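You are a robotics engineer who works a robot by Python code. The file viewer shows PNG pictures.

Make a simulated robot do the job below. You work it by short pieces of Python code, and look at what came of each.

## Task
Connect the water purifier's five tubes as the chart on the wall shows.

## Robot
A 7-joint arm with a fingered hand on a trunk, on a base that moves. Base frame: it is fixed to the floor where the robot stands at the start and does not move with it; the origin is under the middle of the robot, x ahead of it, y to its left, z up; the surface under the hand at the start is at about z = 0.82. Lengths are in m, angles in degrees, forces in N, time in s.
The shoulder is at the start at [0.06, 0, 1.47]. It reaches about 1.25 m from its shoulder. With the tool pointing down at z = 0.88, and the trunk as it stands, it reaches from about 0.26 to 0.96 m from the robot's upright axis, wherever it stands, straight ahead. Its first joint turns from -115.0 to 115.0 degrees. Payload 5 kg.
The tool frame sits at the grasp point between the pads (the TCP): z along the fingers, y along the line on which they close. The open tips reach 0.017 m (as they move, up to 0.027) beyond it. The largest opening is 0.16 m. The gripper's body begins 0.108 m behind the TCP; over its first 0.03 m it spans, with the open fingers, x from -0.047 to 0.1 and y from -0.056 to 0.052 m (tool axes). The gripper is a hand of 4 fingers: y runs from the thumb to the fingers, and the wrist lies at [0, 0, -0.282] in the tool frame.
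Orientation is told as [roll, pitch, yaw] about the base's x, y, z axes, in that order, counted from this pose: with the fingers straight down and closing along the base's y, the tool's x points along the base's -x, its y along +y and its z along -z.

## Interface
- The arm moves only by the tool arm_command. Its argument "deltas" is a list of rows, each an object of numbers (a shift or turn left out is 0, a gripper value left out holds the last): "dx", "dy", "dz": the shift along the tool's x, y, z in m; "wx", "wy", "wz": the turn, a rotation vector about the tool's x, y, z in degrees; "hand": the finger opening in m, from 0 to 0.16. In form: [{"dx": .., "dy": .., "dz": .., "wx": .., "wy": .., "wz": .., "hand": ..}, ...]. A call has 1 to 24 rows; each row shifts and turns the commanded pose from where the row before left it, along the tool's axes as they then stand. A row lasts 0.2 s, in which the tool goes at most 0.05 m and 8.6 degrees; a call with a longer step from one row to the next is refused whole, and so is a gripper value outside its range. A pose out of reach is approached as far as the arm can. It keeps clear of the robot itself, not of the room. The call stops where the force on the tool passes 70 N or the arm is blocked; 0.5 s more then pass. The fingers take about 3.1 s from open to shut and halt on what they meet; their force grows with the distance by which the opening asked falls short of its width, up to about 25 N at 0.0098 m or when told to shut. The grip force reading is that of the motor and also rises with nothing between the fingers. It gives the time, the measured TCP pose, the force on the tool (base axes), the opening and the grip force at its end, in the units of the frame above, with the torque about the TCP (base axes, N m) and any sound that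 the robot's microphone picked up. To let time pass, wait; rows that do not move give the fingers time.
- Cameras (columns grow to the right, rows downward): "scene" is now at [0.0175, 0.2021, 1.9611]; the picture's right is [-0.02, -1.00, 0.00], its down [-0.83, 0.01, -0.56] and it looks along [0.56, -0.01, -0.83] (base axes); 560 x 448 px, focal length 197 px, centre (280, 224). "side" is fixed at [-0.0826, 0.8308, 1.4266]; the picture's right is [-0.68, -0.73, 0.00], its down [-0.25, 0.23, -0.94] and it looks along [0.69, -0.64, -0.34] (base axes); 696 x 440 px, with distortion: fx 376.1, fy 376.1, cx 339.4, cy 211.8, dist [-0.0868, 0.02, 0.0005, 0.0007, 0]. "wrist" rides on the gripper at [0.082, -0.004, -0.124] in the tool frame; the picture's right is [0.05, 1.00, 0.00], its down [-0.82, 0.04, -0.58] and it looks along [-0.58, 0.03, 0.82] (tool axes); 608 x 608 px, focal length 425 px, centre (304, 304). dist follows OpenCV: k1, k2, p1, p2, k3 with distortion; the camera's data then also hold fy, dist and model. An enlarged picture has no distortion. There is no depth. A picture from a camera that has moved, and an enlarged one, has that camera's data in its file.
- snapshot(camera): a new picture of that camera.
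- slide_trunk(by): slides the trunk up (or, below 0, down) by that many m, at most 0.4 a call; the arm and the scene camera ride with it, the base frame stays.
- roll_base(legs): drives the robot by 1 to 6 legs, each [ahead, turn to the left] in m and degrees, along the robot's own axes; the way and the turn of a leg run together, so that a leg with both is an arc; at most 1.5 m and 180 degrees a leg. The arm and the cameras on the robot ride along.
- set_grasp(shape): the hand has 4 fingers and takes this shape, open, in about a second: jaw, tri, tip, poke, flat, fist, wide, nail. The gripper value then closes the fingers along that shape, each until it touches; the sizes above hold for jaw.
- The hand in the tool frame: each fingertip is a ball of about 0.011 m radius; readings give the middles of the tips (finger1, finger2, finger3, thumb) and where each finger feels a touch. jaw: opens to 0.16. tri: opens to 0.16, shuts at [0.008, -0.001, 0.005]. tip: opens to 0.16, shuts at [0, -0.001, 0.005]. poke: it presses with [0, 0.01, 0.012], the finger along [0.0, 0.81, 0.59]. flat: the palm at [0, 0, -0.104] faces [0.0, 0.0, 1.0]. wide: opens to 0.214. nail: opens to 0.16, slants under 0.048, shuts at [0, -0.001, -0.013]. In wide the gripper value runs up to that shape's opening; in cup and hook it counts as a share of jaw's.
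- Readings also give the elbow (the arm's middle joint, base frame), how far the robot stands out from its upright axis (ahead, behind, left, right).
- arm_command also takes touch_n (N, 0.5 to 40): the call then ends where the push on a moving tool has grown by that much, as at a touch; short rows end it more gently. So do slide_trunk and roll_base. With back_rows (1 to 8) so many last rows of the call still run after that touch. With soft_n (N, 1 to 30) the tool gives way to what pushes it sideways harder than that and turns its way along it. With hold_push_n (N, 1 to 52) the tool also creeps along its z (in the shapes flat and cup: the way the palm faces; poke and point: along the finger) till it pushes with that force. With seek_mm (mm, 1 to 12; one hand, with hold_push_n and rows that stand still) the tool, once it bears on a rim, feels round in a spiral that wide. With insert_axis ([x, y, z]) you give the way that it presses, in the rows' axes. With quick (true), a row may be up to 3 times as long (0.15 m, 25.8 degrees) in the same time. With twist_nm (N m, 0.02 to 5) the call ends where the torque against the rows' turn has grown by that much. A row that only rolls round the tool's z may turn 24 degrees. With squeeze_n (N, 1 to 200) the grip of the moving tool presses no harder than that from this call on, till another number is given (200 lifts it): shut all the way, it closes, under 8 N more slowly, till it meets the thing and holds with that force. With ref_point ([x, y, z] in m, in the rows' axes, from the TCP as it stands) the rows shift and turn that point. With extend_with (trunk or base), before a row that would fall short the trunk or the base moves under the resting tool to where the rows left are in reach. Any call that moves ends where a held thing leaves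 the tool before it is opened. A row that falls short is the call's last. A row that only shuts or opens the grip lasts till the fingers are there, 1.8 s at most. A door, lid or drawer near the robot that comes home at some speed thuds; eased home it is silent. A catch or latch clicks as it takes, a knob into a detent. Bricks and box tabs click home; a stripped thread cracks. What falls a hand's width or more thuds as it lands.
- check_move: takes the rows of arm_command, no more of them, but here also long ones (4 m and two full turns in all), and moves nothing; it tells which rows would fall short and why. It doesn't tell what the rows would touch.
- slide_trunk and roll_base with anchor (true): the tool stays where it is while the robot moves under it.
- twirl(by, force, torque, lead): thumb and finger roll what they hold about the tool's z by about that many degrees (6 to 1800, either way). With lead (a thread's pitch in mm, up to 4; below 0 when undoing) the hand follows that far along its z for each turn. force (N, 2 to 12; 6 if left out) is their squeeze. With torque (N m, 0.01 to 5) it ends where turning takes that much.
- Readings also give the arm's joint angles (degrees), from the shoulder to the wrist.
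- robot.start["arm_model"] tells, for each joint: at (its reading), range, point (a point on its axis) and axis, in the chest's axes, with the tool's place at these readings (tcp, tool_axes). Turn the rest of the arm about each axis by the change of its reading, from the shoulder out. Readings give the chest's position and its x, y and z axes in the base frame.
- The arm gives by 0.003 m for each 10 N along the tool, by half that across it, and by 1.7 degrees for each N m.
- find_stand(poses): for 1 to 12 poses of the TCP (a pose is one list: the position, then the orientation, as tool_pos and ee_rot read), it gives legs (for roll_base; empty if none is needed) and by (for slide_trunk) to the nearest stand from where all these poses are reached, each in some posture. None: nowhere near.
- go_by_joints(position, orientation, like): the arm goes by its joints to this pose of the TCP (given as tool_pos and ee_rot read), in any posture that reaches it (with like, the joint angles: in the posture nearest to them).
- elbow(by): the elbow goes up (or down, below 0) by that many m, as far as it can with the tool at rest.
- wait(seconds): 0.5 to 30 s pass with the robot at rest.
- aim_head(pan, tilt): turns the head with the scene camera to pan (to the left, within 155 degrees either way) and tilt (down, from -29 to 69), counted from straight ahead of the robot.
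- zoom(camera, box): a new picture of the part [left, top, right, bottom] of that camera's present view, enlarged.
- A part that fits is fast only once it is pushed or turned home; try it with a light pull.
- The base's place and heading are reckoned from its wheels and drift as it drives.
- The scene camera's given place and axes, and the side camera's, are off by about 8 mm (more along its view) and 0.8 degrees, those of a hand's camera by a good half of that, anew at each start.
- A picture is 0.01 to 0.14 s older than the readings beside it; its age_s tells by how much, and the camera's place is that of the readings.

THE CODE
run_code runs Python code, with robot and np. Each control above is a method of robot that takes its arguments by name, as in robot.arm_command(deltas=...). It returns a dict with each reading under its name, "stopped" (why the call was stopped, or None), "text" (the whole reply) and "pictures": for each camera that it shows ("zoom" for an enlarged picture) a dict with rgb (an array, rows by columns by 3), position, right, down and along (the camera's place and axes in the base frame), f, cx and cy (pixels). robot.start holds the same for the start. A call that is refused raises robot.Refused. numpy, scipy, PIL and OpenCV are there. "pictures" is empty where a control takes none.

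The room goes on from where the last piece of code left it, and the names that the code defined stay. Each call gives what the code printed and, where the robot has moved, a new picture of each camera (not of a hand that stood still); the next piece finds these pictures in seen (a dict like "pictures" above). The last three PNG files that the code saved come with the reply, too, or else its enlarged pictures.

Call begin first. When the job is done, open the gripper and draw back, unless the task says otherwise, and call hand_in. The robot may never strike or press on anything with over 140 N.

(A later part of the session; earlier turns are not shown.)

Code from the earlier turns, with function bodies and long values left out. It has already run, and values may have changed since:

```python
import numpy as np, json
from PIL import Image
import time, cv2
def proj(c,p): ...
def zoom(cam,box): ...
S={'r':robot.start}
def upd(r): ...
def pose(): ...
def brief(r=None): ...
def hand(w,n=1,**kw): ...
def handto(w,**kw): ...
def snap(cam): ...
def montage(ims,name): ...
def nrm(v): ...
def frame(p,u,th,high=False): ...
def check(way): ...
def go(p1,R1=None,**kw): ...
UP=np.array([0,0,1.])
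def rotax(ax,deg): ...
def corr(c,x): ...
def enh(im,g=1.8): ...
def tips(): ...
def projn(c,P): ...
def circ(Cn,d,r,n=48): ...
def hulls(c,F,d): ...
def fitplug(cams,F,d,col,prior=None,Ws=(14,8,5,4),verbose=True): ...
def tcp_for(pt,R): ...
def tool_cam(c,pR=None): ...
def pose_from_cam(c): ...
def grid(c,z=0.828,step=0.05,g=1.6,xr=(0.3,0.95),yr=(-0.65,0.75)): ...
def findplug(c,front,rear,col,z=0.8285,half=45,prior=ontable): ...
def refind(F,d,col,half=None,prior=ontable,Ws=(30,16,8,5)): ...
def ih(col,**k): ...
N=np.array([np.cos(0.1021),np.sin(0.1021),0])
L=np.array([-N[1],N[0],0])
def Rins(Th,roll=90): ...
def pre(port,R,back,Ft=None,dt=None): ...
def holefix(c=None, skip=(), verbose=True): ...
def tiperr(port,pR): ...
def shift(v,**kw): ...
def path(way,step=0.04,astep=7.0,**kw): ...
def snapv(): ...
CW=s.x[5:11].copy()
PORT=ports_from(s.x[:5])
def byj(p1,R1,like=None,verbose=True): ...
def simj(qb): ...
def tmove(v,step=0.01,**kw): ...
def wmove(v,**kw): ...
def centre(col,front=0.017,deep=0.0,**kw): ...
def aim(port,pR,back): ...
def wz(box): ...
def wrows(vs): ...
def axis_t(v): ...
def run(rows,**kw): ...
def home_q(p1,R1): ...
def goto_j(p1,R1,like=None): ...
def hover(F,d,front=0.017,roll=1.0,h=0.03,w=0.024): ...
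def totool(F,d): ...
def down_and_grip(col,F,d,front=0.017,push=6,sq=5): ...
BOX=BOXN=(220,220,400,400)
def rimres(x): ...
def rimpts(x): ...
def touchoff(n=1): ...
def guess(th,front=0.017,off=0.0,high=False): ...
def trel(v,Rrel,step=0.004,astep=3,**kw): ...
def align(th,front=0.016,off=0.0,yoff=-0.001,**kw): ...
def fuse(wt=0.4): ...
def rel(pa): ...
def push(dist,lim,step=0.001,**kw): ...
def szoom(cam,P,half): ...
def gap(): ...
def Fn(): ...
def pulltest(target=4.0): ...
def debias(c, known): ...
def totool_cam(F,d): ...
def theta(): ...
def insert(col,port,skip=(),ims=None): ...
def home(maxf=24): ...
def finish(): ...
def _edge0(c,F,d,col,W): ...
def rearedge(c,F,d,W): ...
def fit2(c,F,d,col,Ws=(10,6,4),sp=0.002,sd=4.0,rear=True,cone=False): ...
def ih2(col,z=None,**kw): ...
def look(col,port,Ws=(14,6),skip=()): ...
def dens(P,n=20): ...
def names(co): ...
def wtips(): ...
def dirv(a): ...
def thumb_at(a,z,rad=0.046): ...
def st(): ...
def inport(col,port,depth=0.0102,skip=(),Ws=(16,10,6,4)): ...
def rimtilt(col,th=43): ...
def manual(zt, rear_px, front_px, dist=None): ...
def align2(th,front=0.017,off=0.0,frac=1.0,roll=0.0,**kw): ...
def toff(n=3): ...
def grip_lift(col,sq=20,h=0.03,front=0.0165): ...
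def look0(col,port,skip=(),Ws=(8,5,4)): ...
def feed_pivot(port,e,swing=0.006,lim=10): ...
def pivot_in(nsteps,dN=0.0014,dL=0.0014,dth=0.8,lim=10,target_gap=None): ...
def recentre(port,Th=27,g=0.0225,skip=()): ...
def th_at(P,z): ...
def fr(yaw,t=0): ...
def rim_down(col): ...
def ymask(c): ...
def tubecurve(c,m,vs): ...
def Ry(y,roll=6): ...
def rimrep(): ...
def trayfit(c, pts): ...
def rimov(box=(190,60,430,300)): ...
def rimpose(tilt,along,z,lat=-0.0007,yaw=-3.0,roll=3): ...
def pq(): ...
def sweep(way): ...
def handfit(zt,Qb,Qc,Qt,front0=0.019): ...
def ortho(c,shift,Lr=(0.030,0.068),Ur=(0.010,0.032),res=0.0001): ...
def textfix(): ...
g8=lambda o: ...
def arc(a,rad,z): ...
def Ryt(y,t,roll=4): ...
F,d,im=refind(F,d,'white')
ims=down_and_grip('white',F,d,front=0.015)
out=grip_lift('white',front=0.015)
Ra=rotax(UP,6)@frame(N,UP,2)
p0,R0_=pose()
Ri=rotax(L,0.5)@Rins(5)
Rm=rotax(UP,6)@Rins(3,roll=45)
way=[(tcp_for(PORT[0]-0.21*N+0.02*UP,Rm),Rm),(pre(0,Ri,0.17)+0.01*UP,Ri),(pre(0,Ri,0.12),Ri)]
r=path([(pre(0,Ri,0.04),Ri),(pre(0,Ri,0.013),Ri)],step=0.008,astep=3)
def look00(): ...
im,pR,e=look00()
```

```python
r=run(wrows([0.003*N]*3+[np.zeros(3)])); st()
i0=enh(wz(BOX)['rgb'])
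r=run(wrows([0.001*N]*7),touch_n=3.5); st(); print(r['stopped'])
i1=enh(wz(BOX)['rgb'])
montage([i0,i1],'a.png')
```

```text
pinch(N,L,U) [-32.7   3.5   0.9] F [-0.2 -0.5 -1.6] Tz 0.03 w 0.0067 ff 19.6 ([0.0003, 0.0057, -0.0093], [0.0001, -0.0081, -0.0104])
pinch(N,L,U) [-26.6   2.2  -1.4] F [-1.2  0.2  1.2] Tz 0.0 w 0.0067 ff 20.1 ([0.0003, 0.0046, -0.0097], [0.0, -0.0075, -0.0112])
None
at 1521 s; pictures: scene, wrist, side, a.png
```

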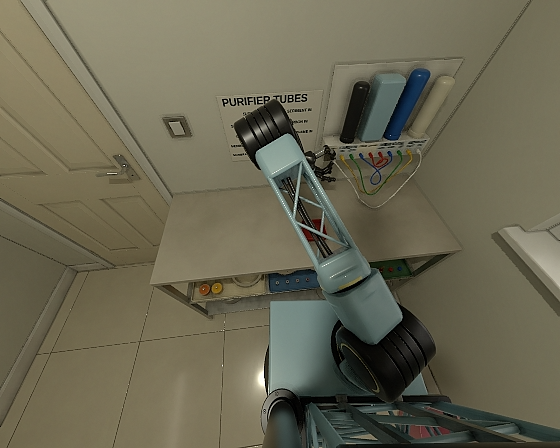

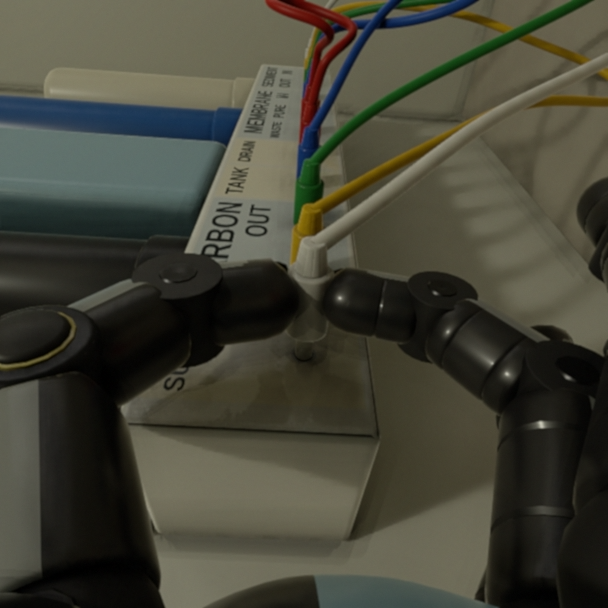

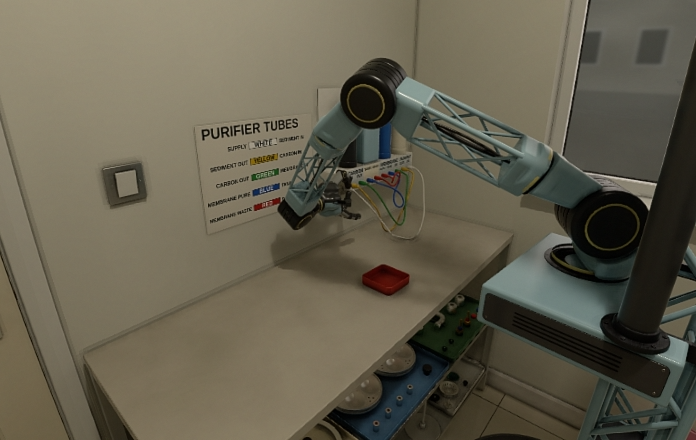

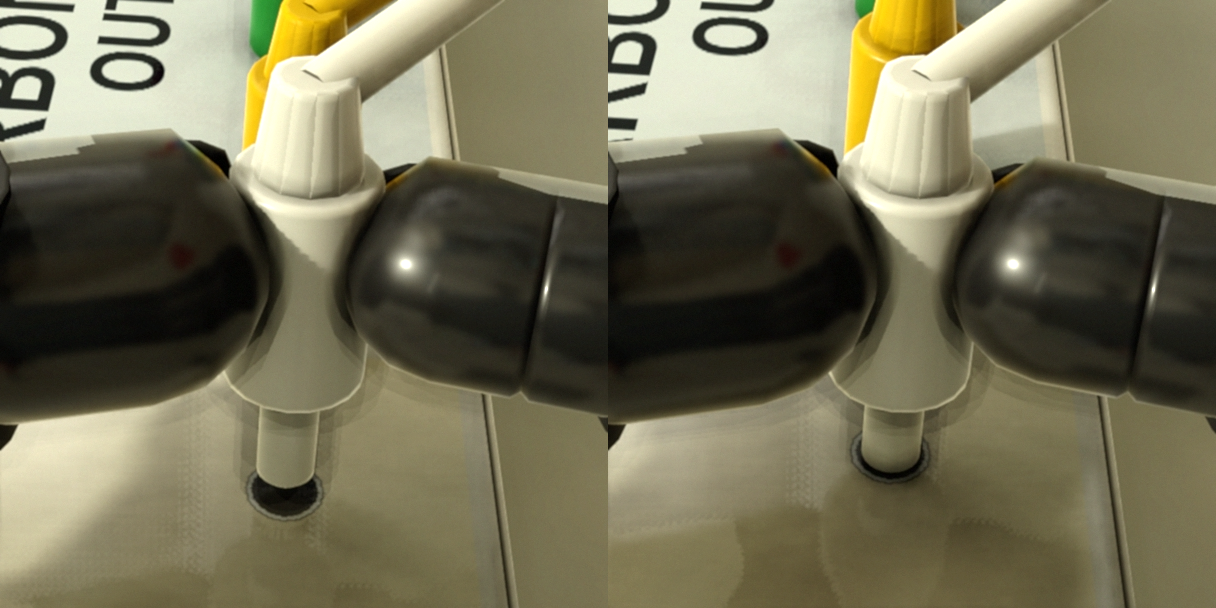

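```python
r=run(wrows([0.0003*UP+0.0004*L+0.0005*N,np.zeros(3)]))
pivot_in(7,dN=0.0014,dL=0.0004,dth=0.0,lim=8.5,target_gap=19.0)
montage([enh(wz(BOX)['rgb'])],'a.png')
```

```text
pinch(N,L,U) [-24.7   5.8   0.6] F [-3.2 -1.2 -0.2] Tz 0.03 w 0.0066 ff 20.1 ([0.0003, 0.005, -0.0095], [-0.0002, -0.0077, -0.0114])
pinch(N,L,U) [-24.2   3.4   0.1] F [-5.3 -0.7 -0.1] Tz 0.03 w 0.006 ff 19.7 ([-0.0001, 0.0059, -0.0097], [-0.0005, -0.0079, -0.0103])
pinch(N,L,U) [-22.2   3.6  -0.2] F [-3.7 -0.9 -0.2] Tz 0.01 w 0.006 ff 20.2 ([-0.0001, 0.0063, -0.0106], [0.0009, -0.008, -0.0107])
pinch(N,L,U) [-21.2   4.5  -0.4] F [-2.6 -0.8 -0.5] Tz 0.0 w 0.0059 ff 20.2 ([-0.0001, 0.0065, -0.0103], [0.0, -0.0086, -0.0113])
pinch(N,L,U) [-20.1   4.6  -0. ] F [-4.9  0.3  0.3] Tz 0.03 w 0.0059 ff 20.0 ([-0.0006, 0.0059, -0.0099], [-0.0001, -0.0083, -0.0106])
pinch(N,L,U) [-19.9   5.8  -1.3] F [-7.   1.   0.7] Tz 0.08 w 0.0059 ff 19.6 ([-0.0009, 0.0066, -0.0099], [0.0, -0.0087, -0.0109])
pinch(N,L,U) [-19.3   6.1  -1.3] F [-8.4 -0.2  0.4] Tz 0.05 w 0.006 ff 19.7 ([0.0005, 0.0052, -0.0107], [0.0003, -0.0074, -0.0111])
at 1527 s; pictures: scene, wrist, side, a.png
```

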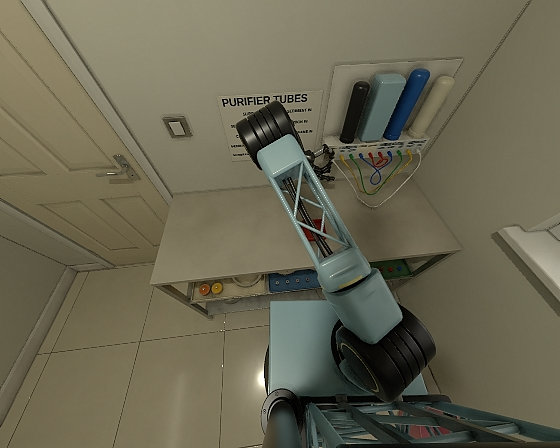

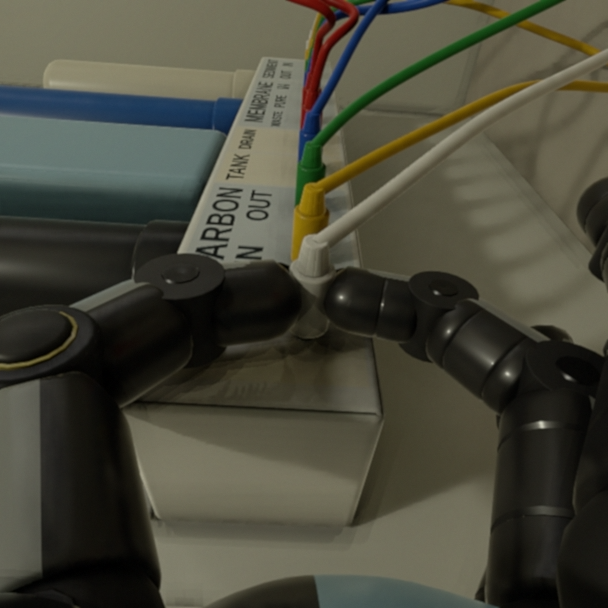

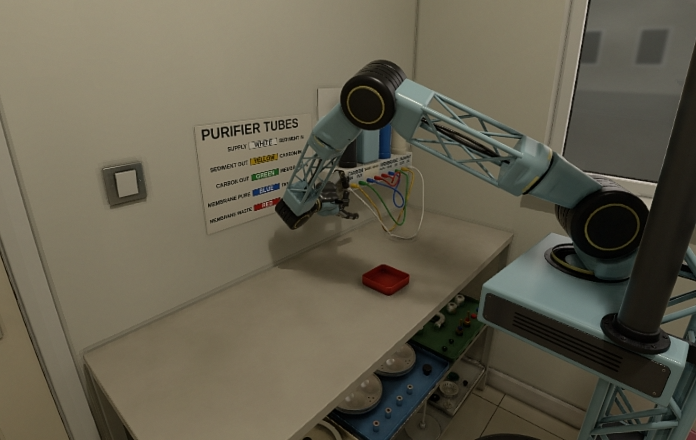

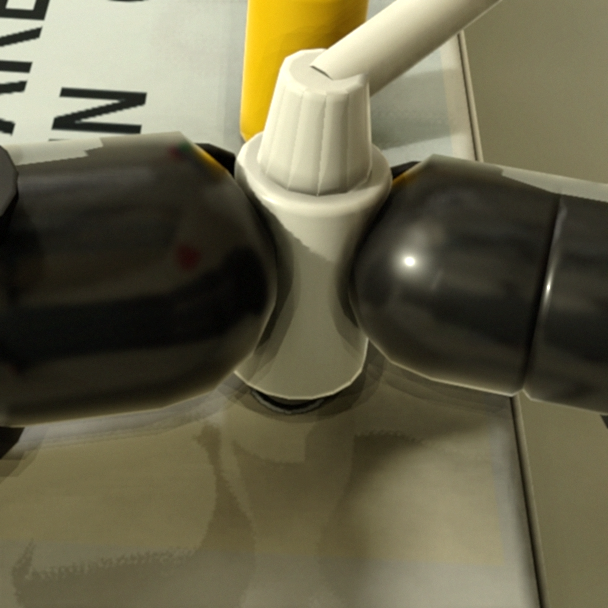

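```python
r=run(wrows([-0.0012*N,np.zeros(3)])); st()
r=handto(0.019); st()
Rn=Rins(22)
r=path([(tcp_for(PORT[0]-0.0222*N+0.0002*UP,Rn),Rn)],step=0.003,astep=2.5); st()
montage([enh(wz(BOX)['rgb'])],'a.png')
```

```text
pinch(N,L,U) [-18.9   6.9  -1.2] F [-5.  -1.2  0. ] Tz 0.0 w 0.0059 ff 19.7 ([-0.0006, 0.0065, -0.0107], [0.0008, -0.0073, -0.0103])
pinch(N,L,U) [-18.7   7.1  -1.3] F [-0.5  0.7 -0.5] Tz 0.0 w 0.0204 ff 0.0 None
pinch(N,L,U) [-19.5  -1.6   0.6] F [-0.7 -0.4  0.3] Tz -0.01 w 0.0198 ff 0.0 None
at 1532 s; pictures: scene, wrist, side, a.png
```

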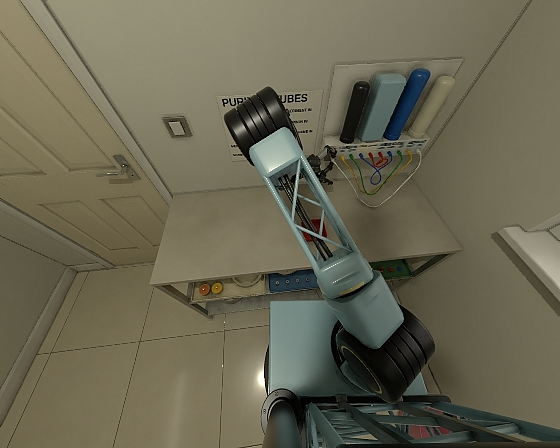

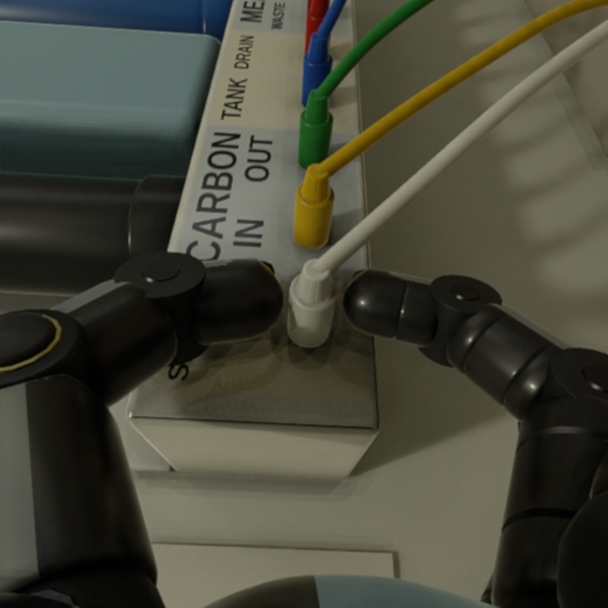

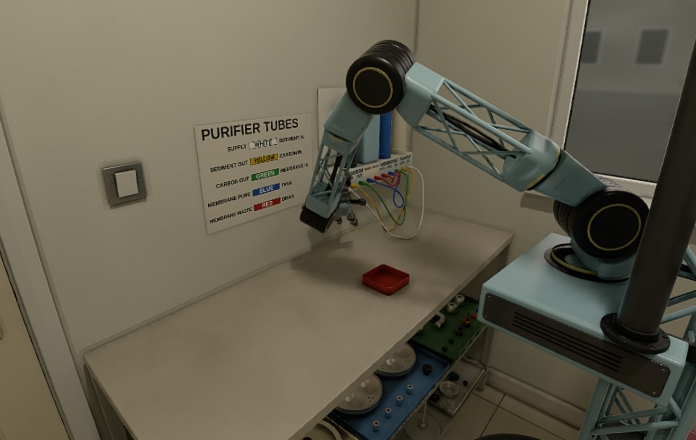

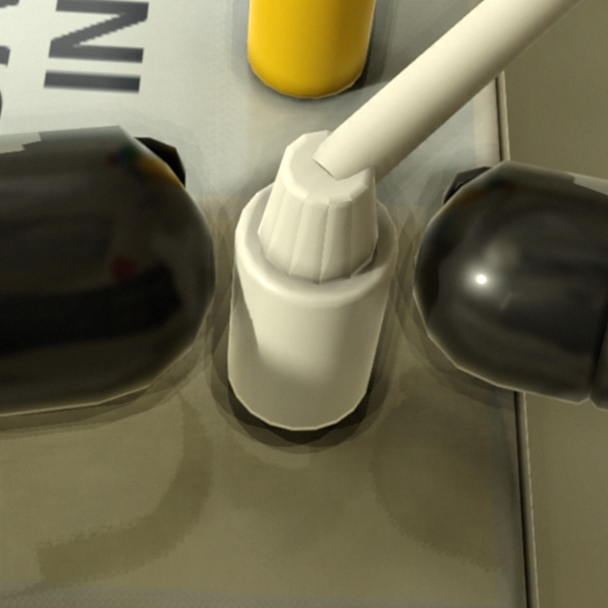

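```python
r=run(wrows([0.001*L-0.0005*N-0.0003*UP,np.zeros(3)])); st()
r=hand(0.0,squeeze_n=5); st(); S['dt']=pose()[1].T@N; toff()
```

```text
pinch(N,L,U) [-21.8  -0.    0.9] F [ 0.6 -0.4  0. ] Tz -0.03 w 0.0198 ff 0.0 None
pinch(N,L,U) [-21.5  -0.2   0.6] F [ 0.2 -0.9 -0.6] Tz 0.02 w 0.0123 ff 4.9 ([-0.0002, 0.0068, -0.0135], [0.0, -0.0078, -0.0143])
touch offset -1.1
at 1535 s; pictures: scene, wrist, side
```

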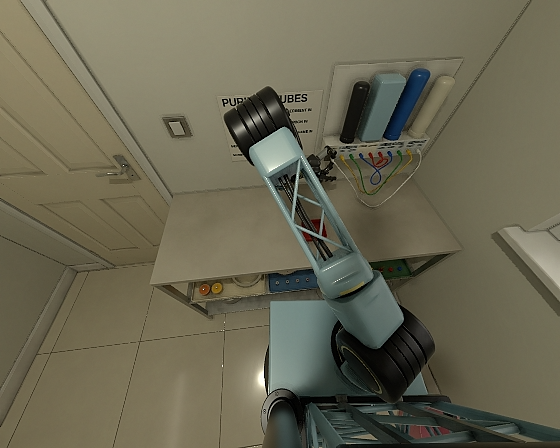

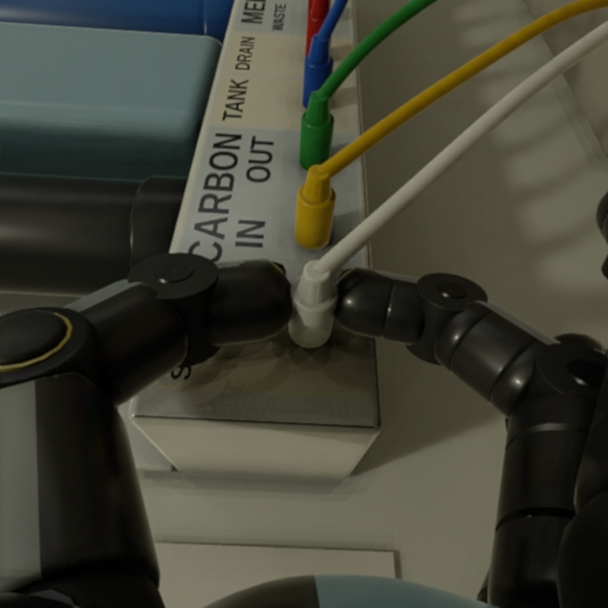

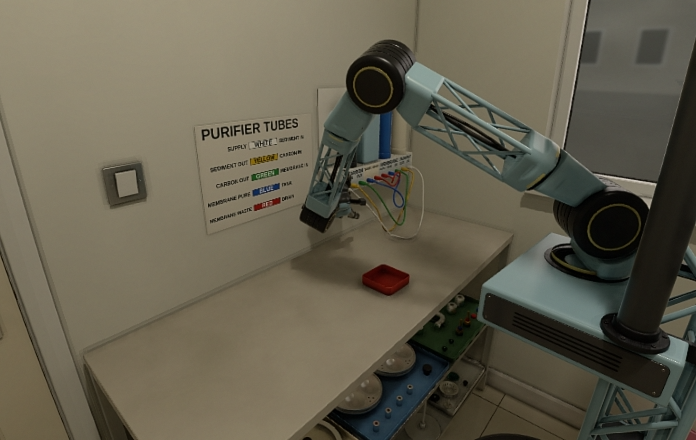

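```python
r=hand(0.0,squeeze_n=25); st()
got=finish()
```

```text
pinch(N,L,U) [-21.4  -0.3   0.6] F [ 1.1 -0.6  0.2] Tz -0.01 w 0.0094 ff 24.7 ([0.0005, 0.0072, -0.013], [0.0004, -0.0077, -0.0135])
moved [ 0.8 -1.1  1.4] F(N,L,U) [-6.1 -0.2  0.2] w 0.0088 ff 25.1
   pinch-face 20.6
moved [ 0.3 -0.3  0. ] F(N,L,U) [-9.2  0.5  1. ] w 0.0089 ff 24.8
   pinch-face 20.3
moved [ 1.5  1.1 -2.7] F(N,L,U) [-11.8  -0.4   1. ] w 0.0091 ff 25.5
   pinch-face 18.8
moved [ 1.6 -0.6  2.6] F(N,L,U) [-9.7  0.4 -0.8] w 0.0091 ff 25.1
   pinch-face 17.3
!! heard: snap
moved [ 2.5  0.2 -0.8] F(N,L,U) [-12.    0.2   0.4] w 0.0091 ff 25.4
   pinch-face 14.7
snap True
moved [0.3 0.2 0.2] F(N,L,U) [-16.4  -0.6   0.8] w 0.0091 ff 25.1
   pinch-face 14.4
pull 5.9 N, pinch-face 14.7
w 0.0305 ff 0.0 F [0.2, -0.3, 0.0] tips [0.0001, 0.0249, -0.0122] [0.0006, -0.0284, -0.0146] touch None stop None None
at 1544 s; pictures: scene, wrist, side
```

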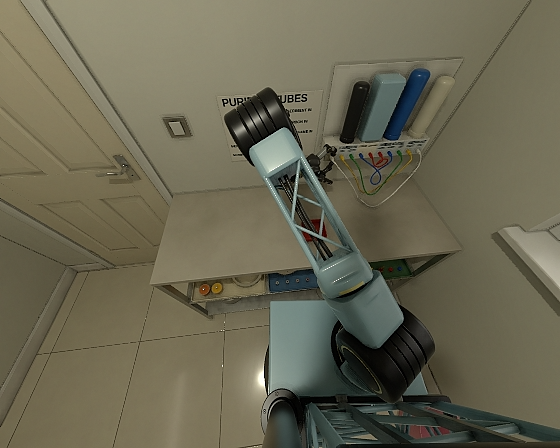

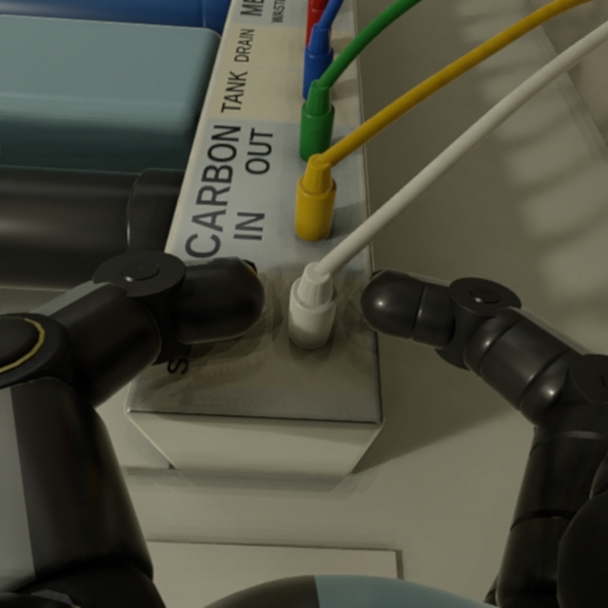

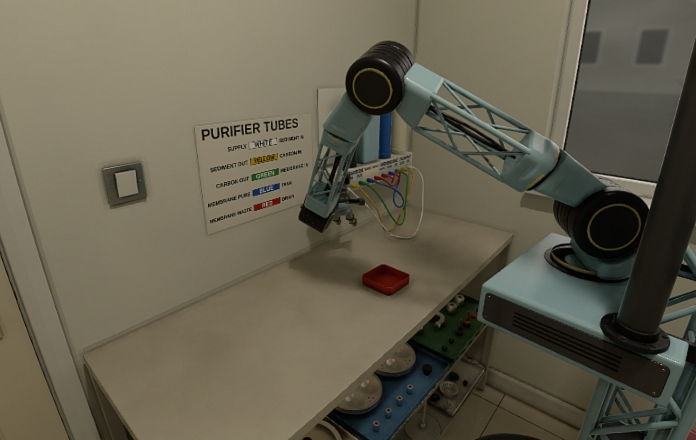

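```python
r=wmove(-0.012*N+0.03*L,step=0.01,touch_n=3); st()
r=wmove(-0.06*N+0.07*L+0.02*UP,step=0.01,touch_n=3); st()
r=wmove(-0.14*N+0.03*L+0.08*UP); brief(r)
R1=frame(N,UP,5); p1=PORT[1]-0.2*N+0.16*UP
q,e=home_q(p1,R1); print(q.round(0),e); simj(q)
```

```text
pinch(N,L,U) [-28.6  28.9  -0.2] F [ 0.1 -0.7  0. ] Tz -0.02 w 0.0305 ff 0.0 None
pinch(N,L,U) [-87.4  99.4  19.2] F [-0.5 -0.9  0.5] Tz 0.02 w 0.0305 ff 0.0 None
t 1554.2 pos [0.6042, 0.0449, 1.145] rot [-90.1, 0.0, 27.9] F [-0.3, -0.9, -0.7] T [-0.03, 0.01, -0.02] w 0.0305 ff 0.0 stop None
   q [-53.8, 35.3, -21.5, 127.0, -78.2, 81.5, -21.4] elbow [0.2649, 0.253, 1.5547]
[  12.   11.    0.  105.    2.   59. -109.] 0.0001858946982319573
tcp range [ 0.5589 -0.1169  1.0968] [0.6446 0.0433 1.2051]
at 1554 s; pictures: scene, wrist, side
```

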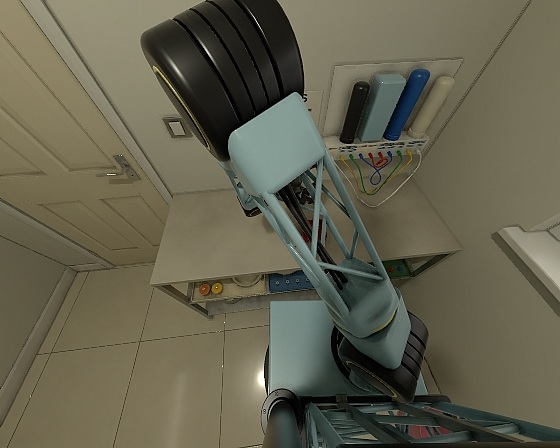

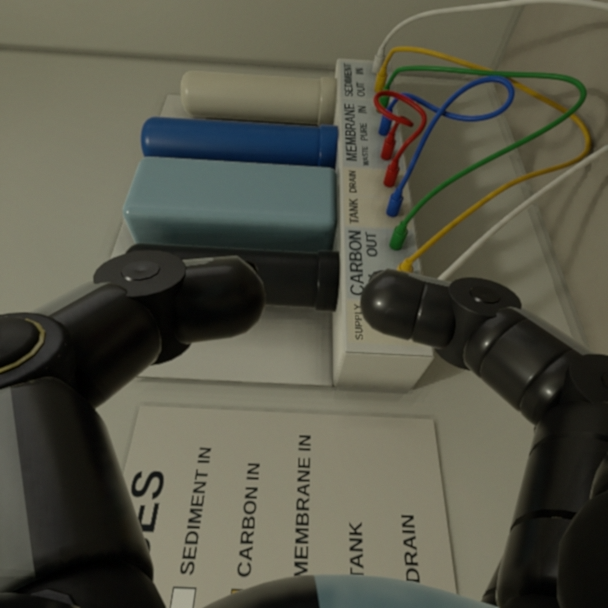

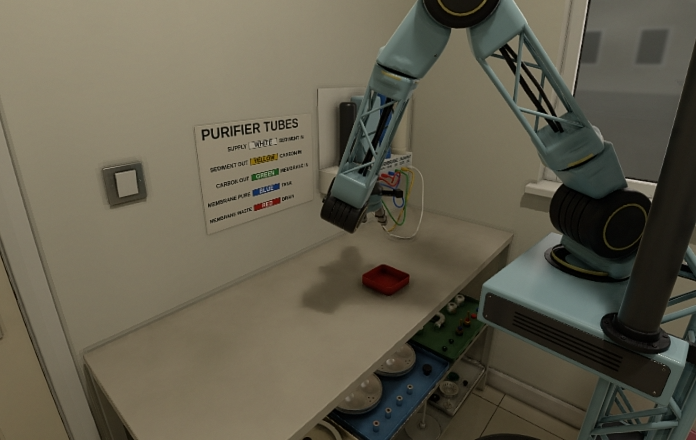

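```python
goto_j(p1,R1)
r=handto(0.10)
R1=frame(N,UP,0)
cols=['white','yellow','green','blue','red','red','blue','green','yellow','white']
rows=[]
for grp in ([0,1,2],[3,4,5,6],[7,8,9]):
    mid=PORT[grp].mean(0)
    r=go(mid-0.115*N+0.155*UP,R1)
    c=corr(snap('wrist'),CW)
    for i in grp:
        u,v=proj(c,PORT[i]-0.015*N); z=wz([u-40,v-40,u+40,v+40]); S['nostem']=True
        Fq,dq=fitplug([z],PORT[i],N,cols[i],prior=lambda F,d:np.r_[(d-N)*100,(F-PORT[i])[2]*3000],Ws=(14,8,5),verbose=False)
        im=enh(z['rgb']).copy(); h=hulls(z,PORT[i]+L*((Fq-PORT[i])@L),N)[1]; cv2.polylines(im,[np.round((h-.5)*16).astype(np.int32)],True,(0,255,255),1,cv2.LINE_AA,4)
        print(i,cols[i],'front rel face mm %.1f'%((Fq-PORT[i])@N*1e3))
        rows.append(cv2.resize(im,(380,380),interpolation=cv2.INTER_AREA))
Image.fromarray(np.vstack([np.hstack(rows[:5]),np.hstack(rows[5:])])).save('a.png')
```

```text
q [  12.   11.    0.  105.    2.   59. -109.] 0.0
tcp range [ 0.5589 -0.1169  1.0968] [0.6446 0.0433 1.2051]
t 1559.7 pos [0.6442, -0.1164, 1.2053] rot [-0.2, -5.0, 5.9] F [0.2, -0.6, 0.0] T [0.04, 0.0, -0.05] w 0.0306 ff 0.0 stop None
   q [10.7, 11.2, -1.6, 104.8, 2.1, 59.2, -109.1] elbow [0.1965, -0.0246, 1.6488]
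0 white front rel face mm 1.0
1 yellow front rel face mm 0.6
2 green front rel face mm 3.2
3 blue front rel face mm 2.2
4 red front rel face mm 3.1
5 red front rel face mm 3.0
6 blue front rel face mm 2.9
7 green front rel face mm 3.1
8 yellow front rel face mm 0.7
9 white front rel face mm -1.0
at 1566 s; pictures: scene, wrist, side, a.png
```

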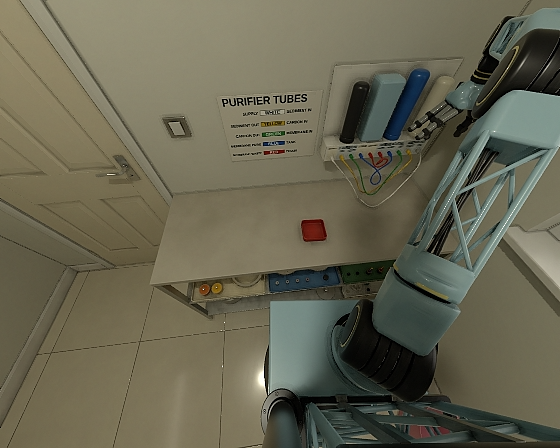

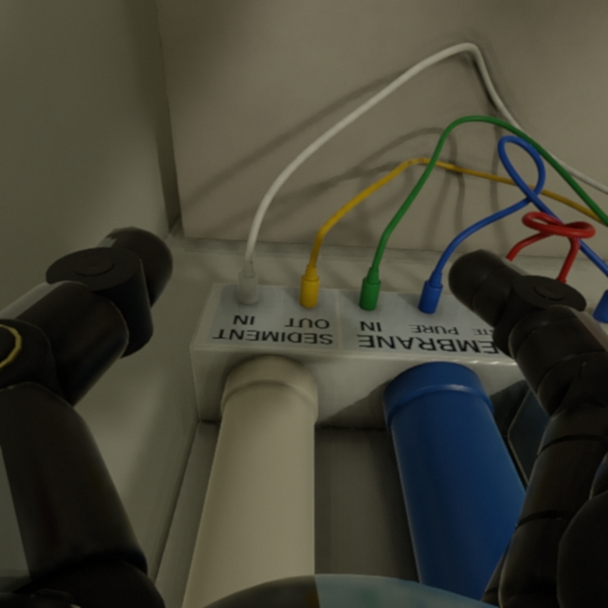

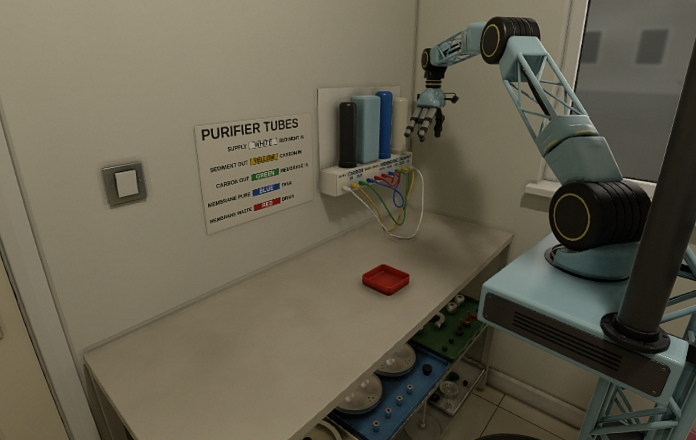

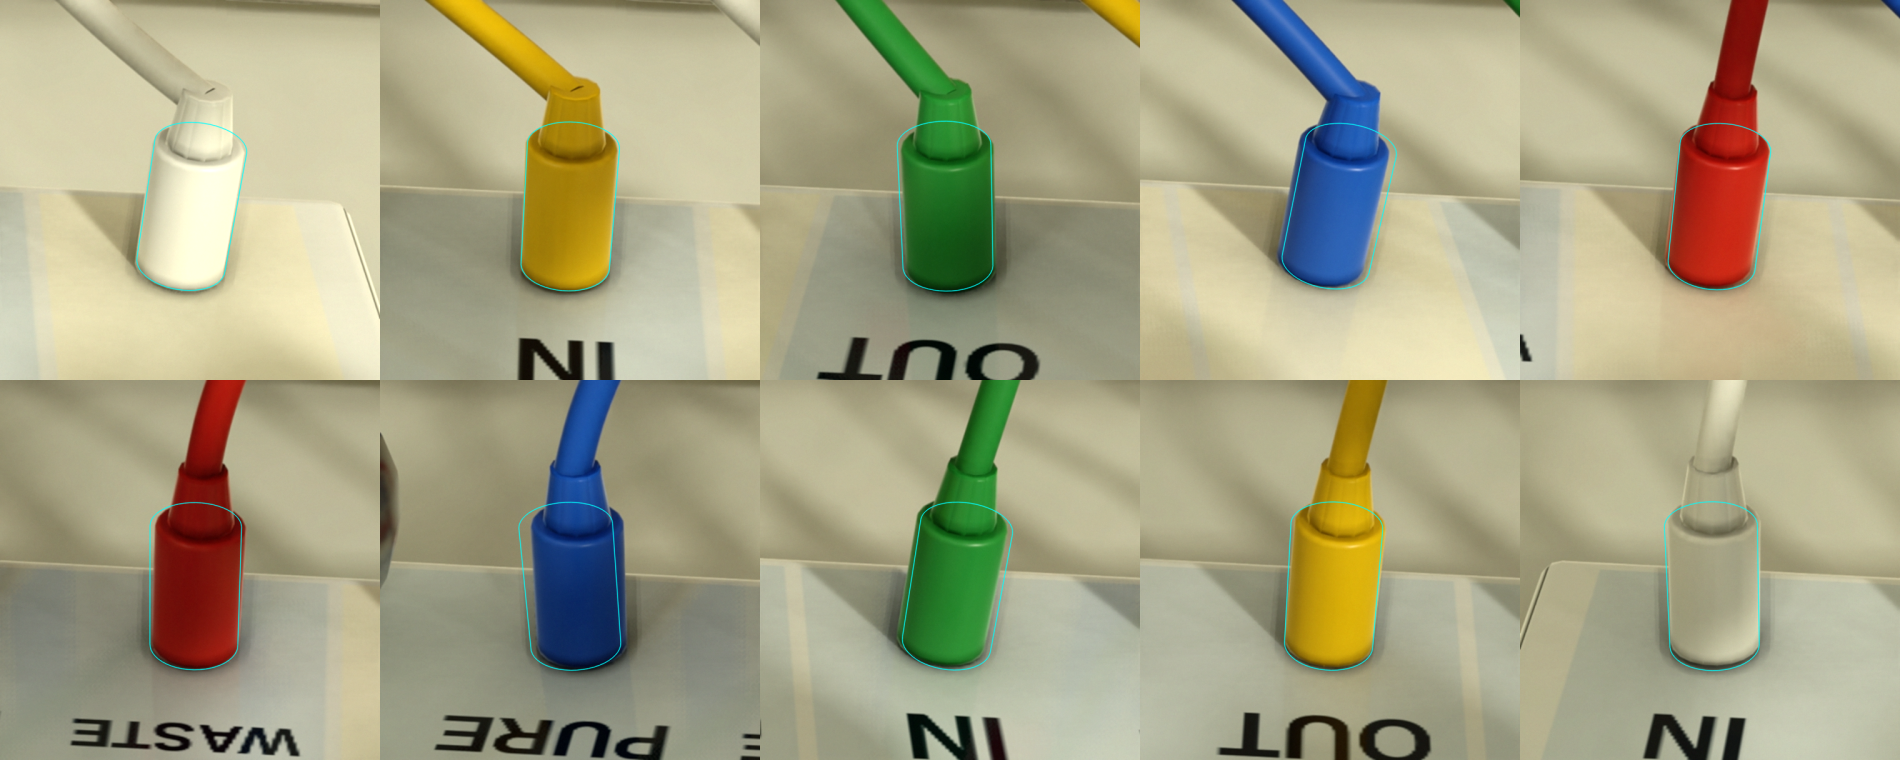

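```python
R1=frame(N,UP,0)
r=go(np.array([0.58,-0.36,1.25]),R1); r=go(np.array([0.45,-0.33,1.22]),R1); r=handto(0.16); brief(r)
r=upd(robot.wait(seconds=3))
za=zoom('scene',[212,84,330,168]); zb=zoom('scene',[316,122,436,218]); zc=zoom('side',[315,150,445,245])
montage([enh(za['rgb']),enh(zb['rgb']),enh(zc['rgb'])],'a.png')
```

```text
t 1570.2 pos [0.4515, -0.3311, 1.221] rot [-0.1, 0.2, 6.1] F [0.2, -0.9, 0.5] T [0.0, 0.01, -0.01] w 0.1598 ff 0.0 stop None
   q [35.6, 4.0, -4.7, 111.6, 0.2, 64.5, -136.5] elbow [0.1167, -0.0493, 1.6628]
at 1573 s; pictures: scene, wrist, side, a.png
```

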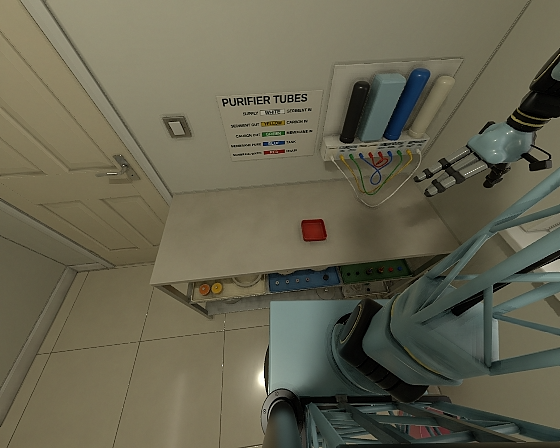

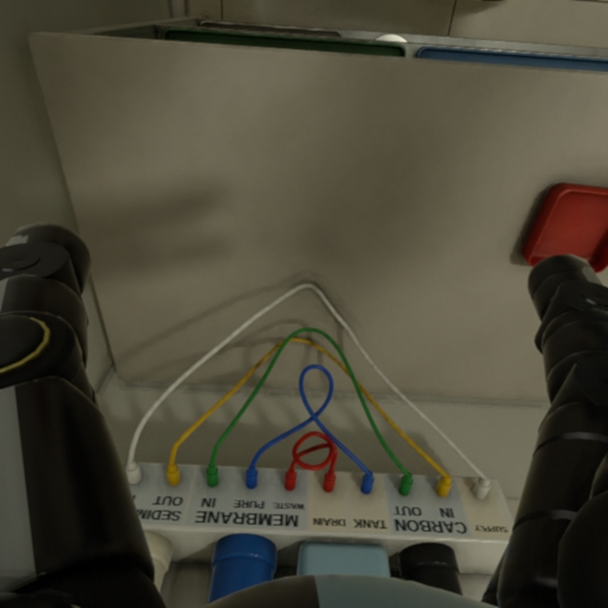

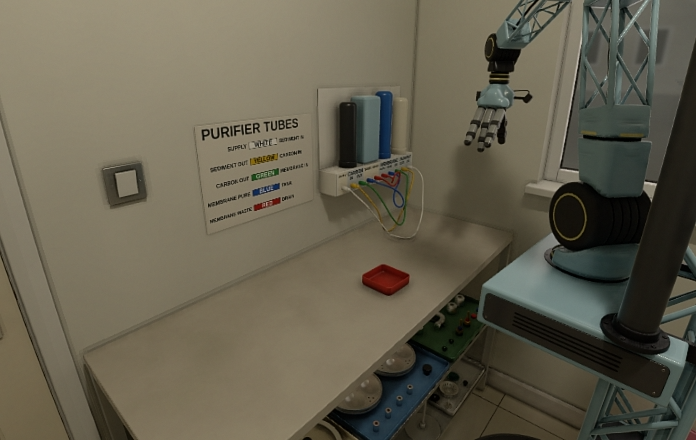

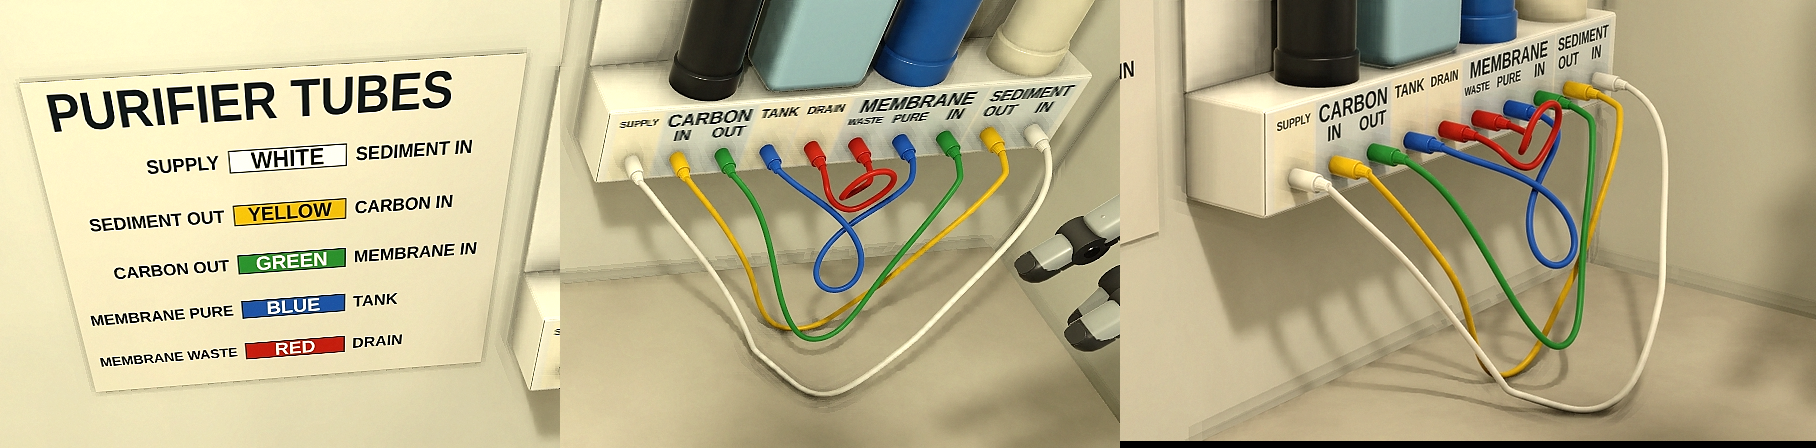

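Request:
hand_in()

```text
Handed in.
```

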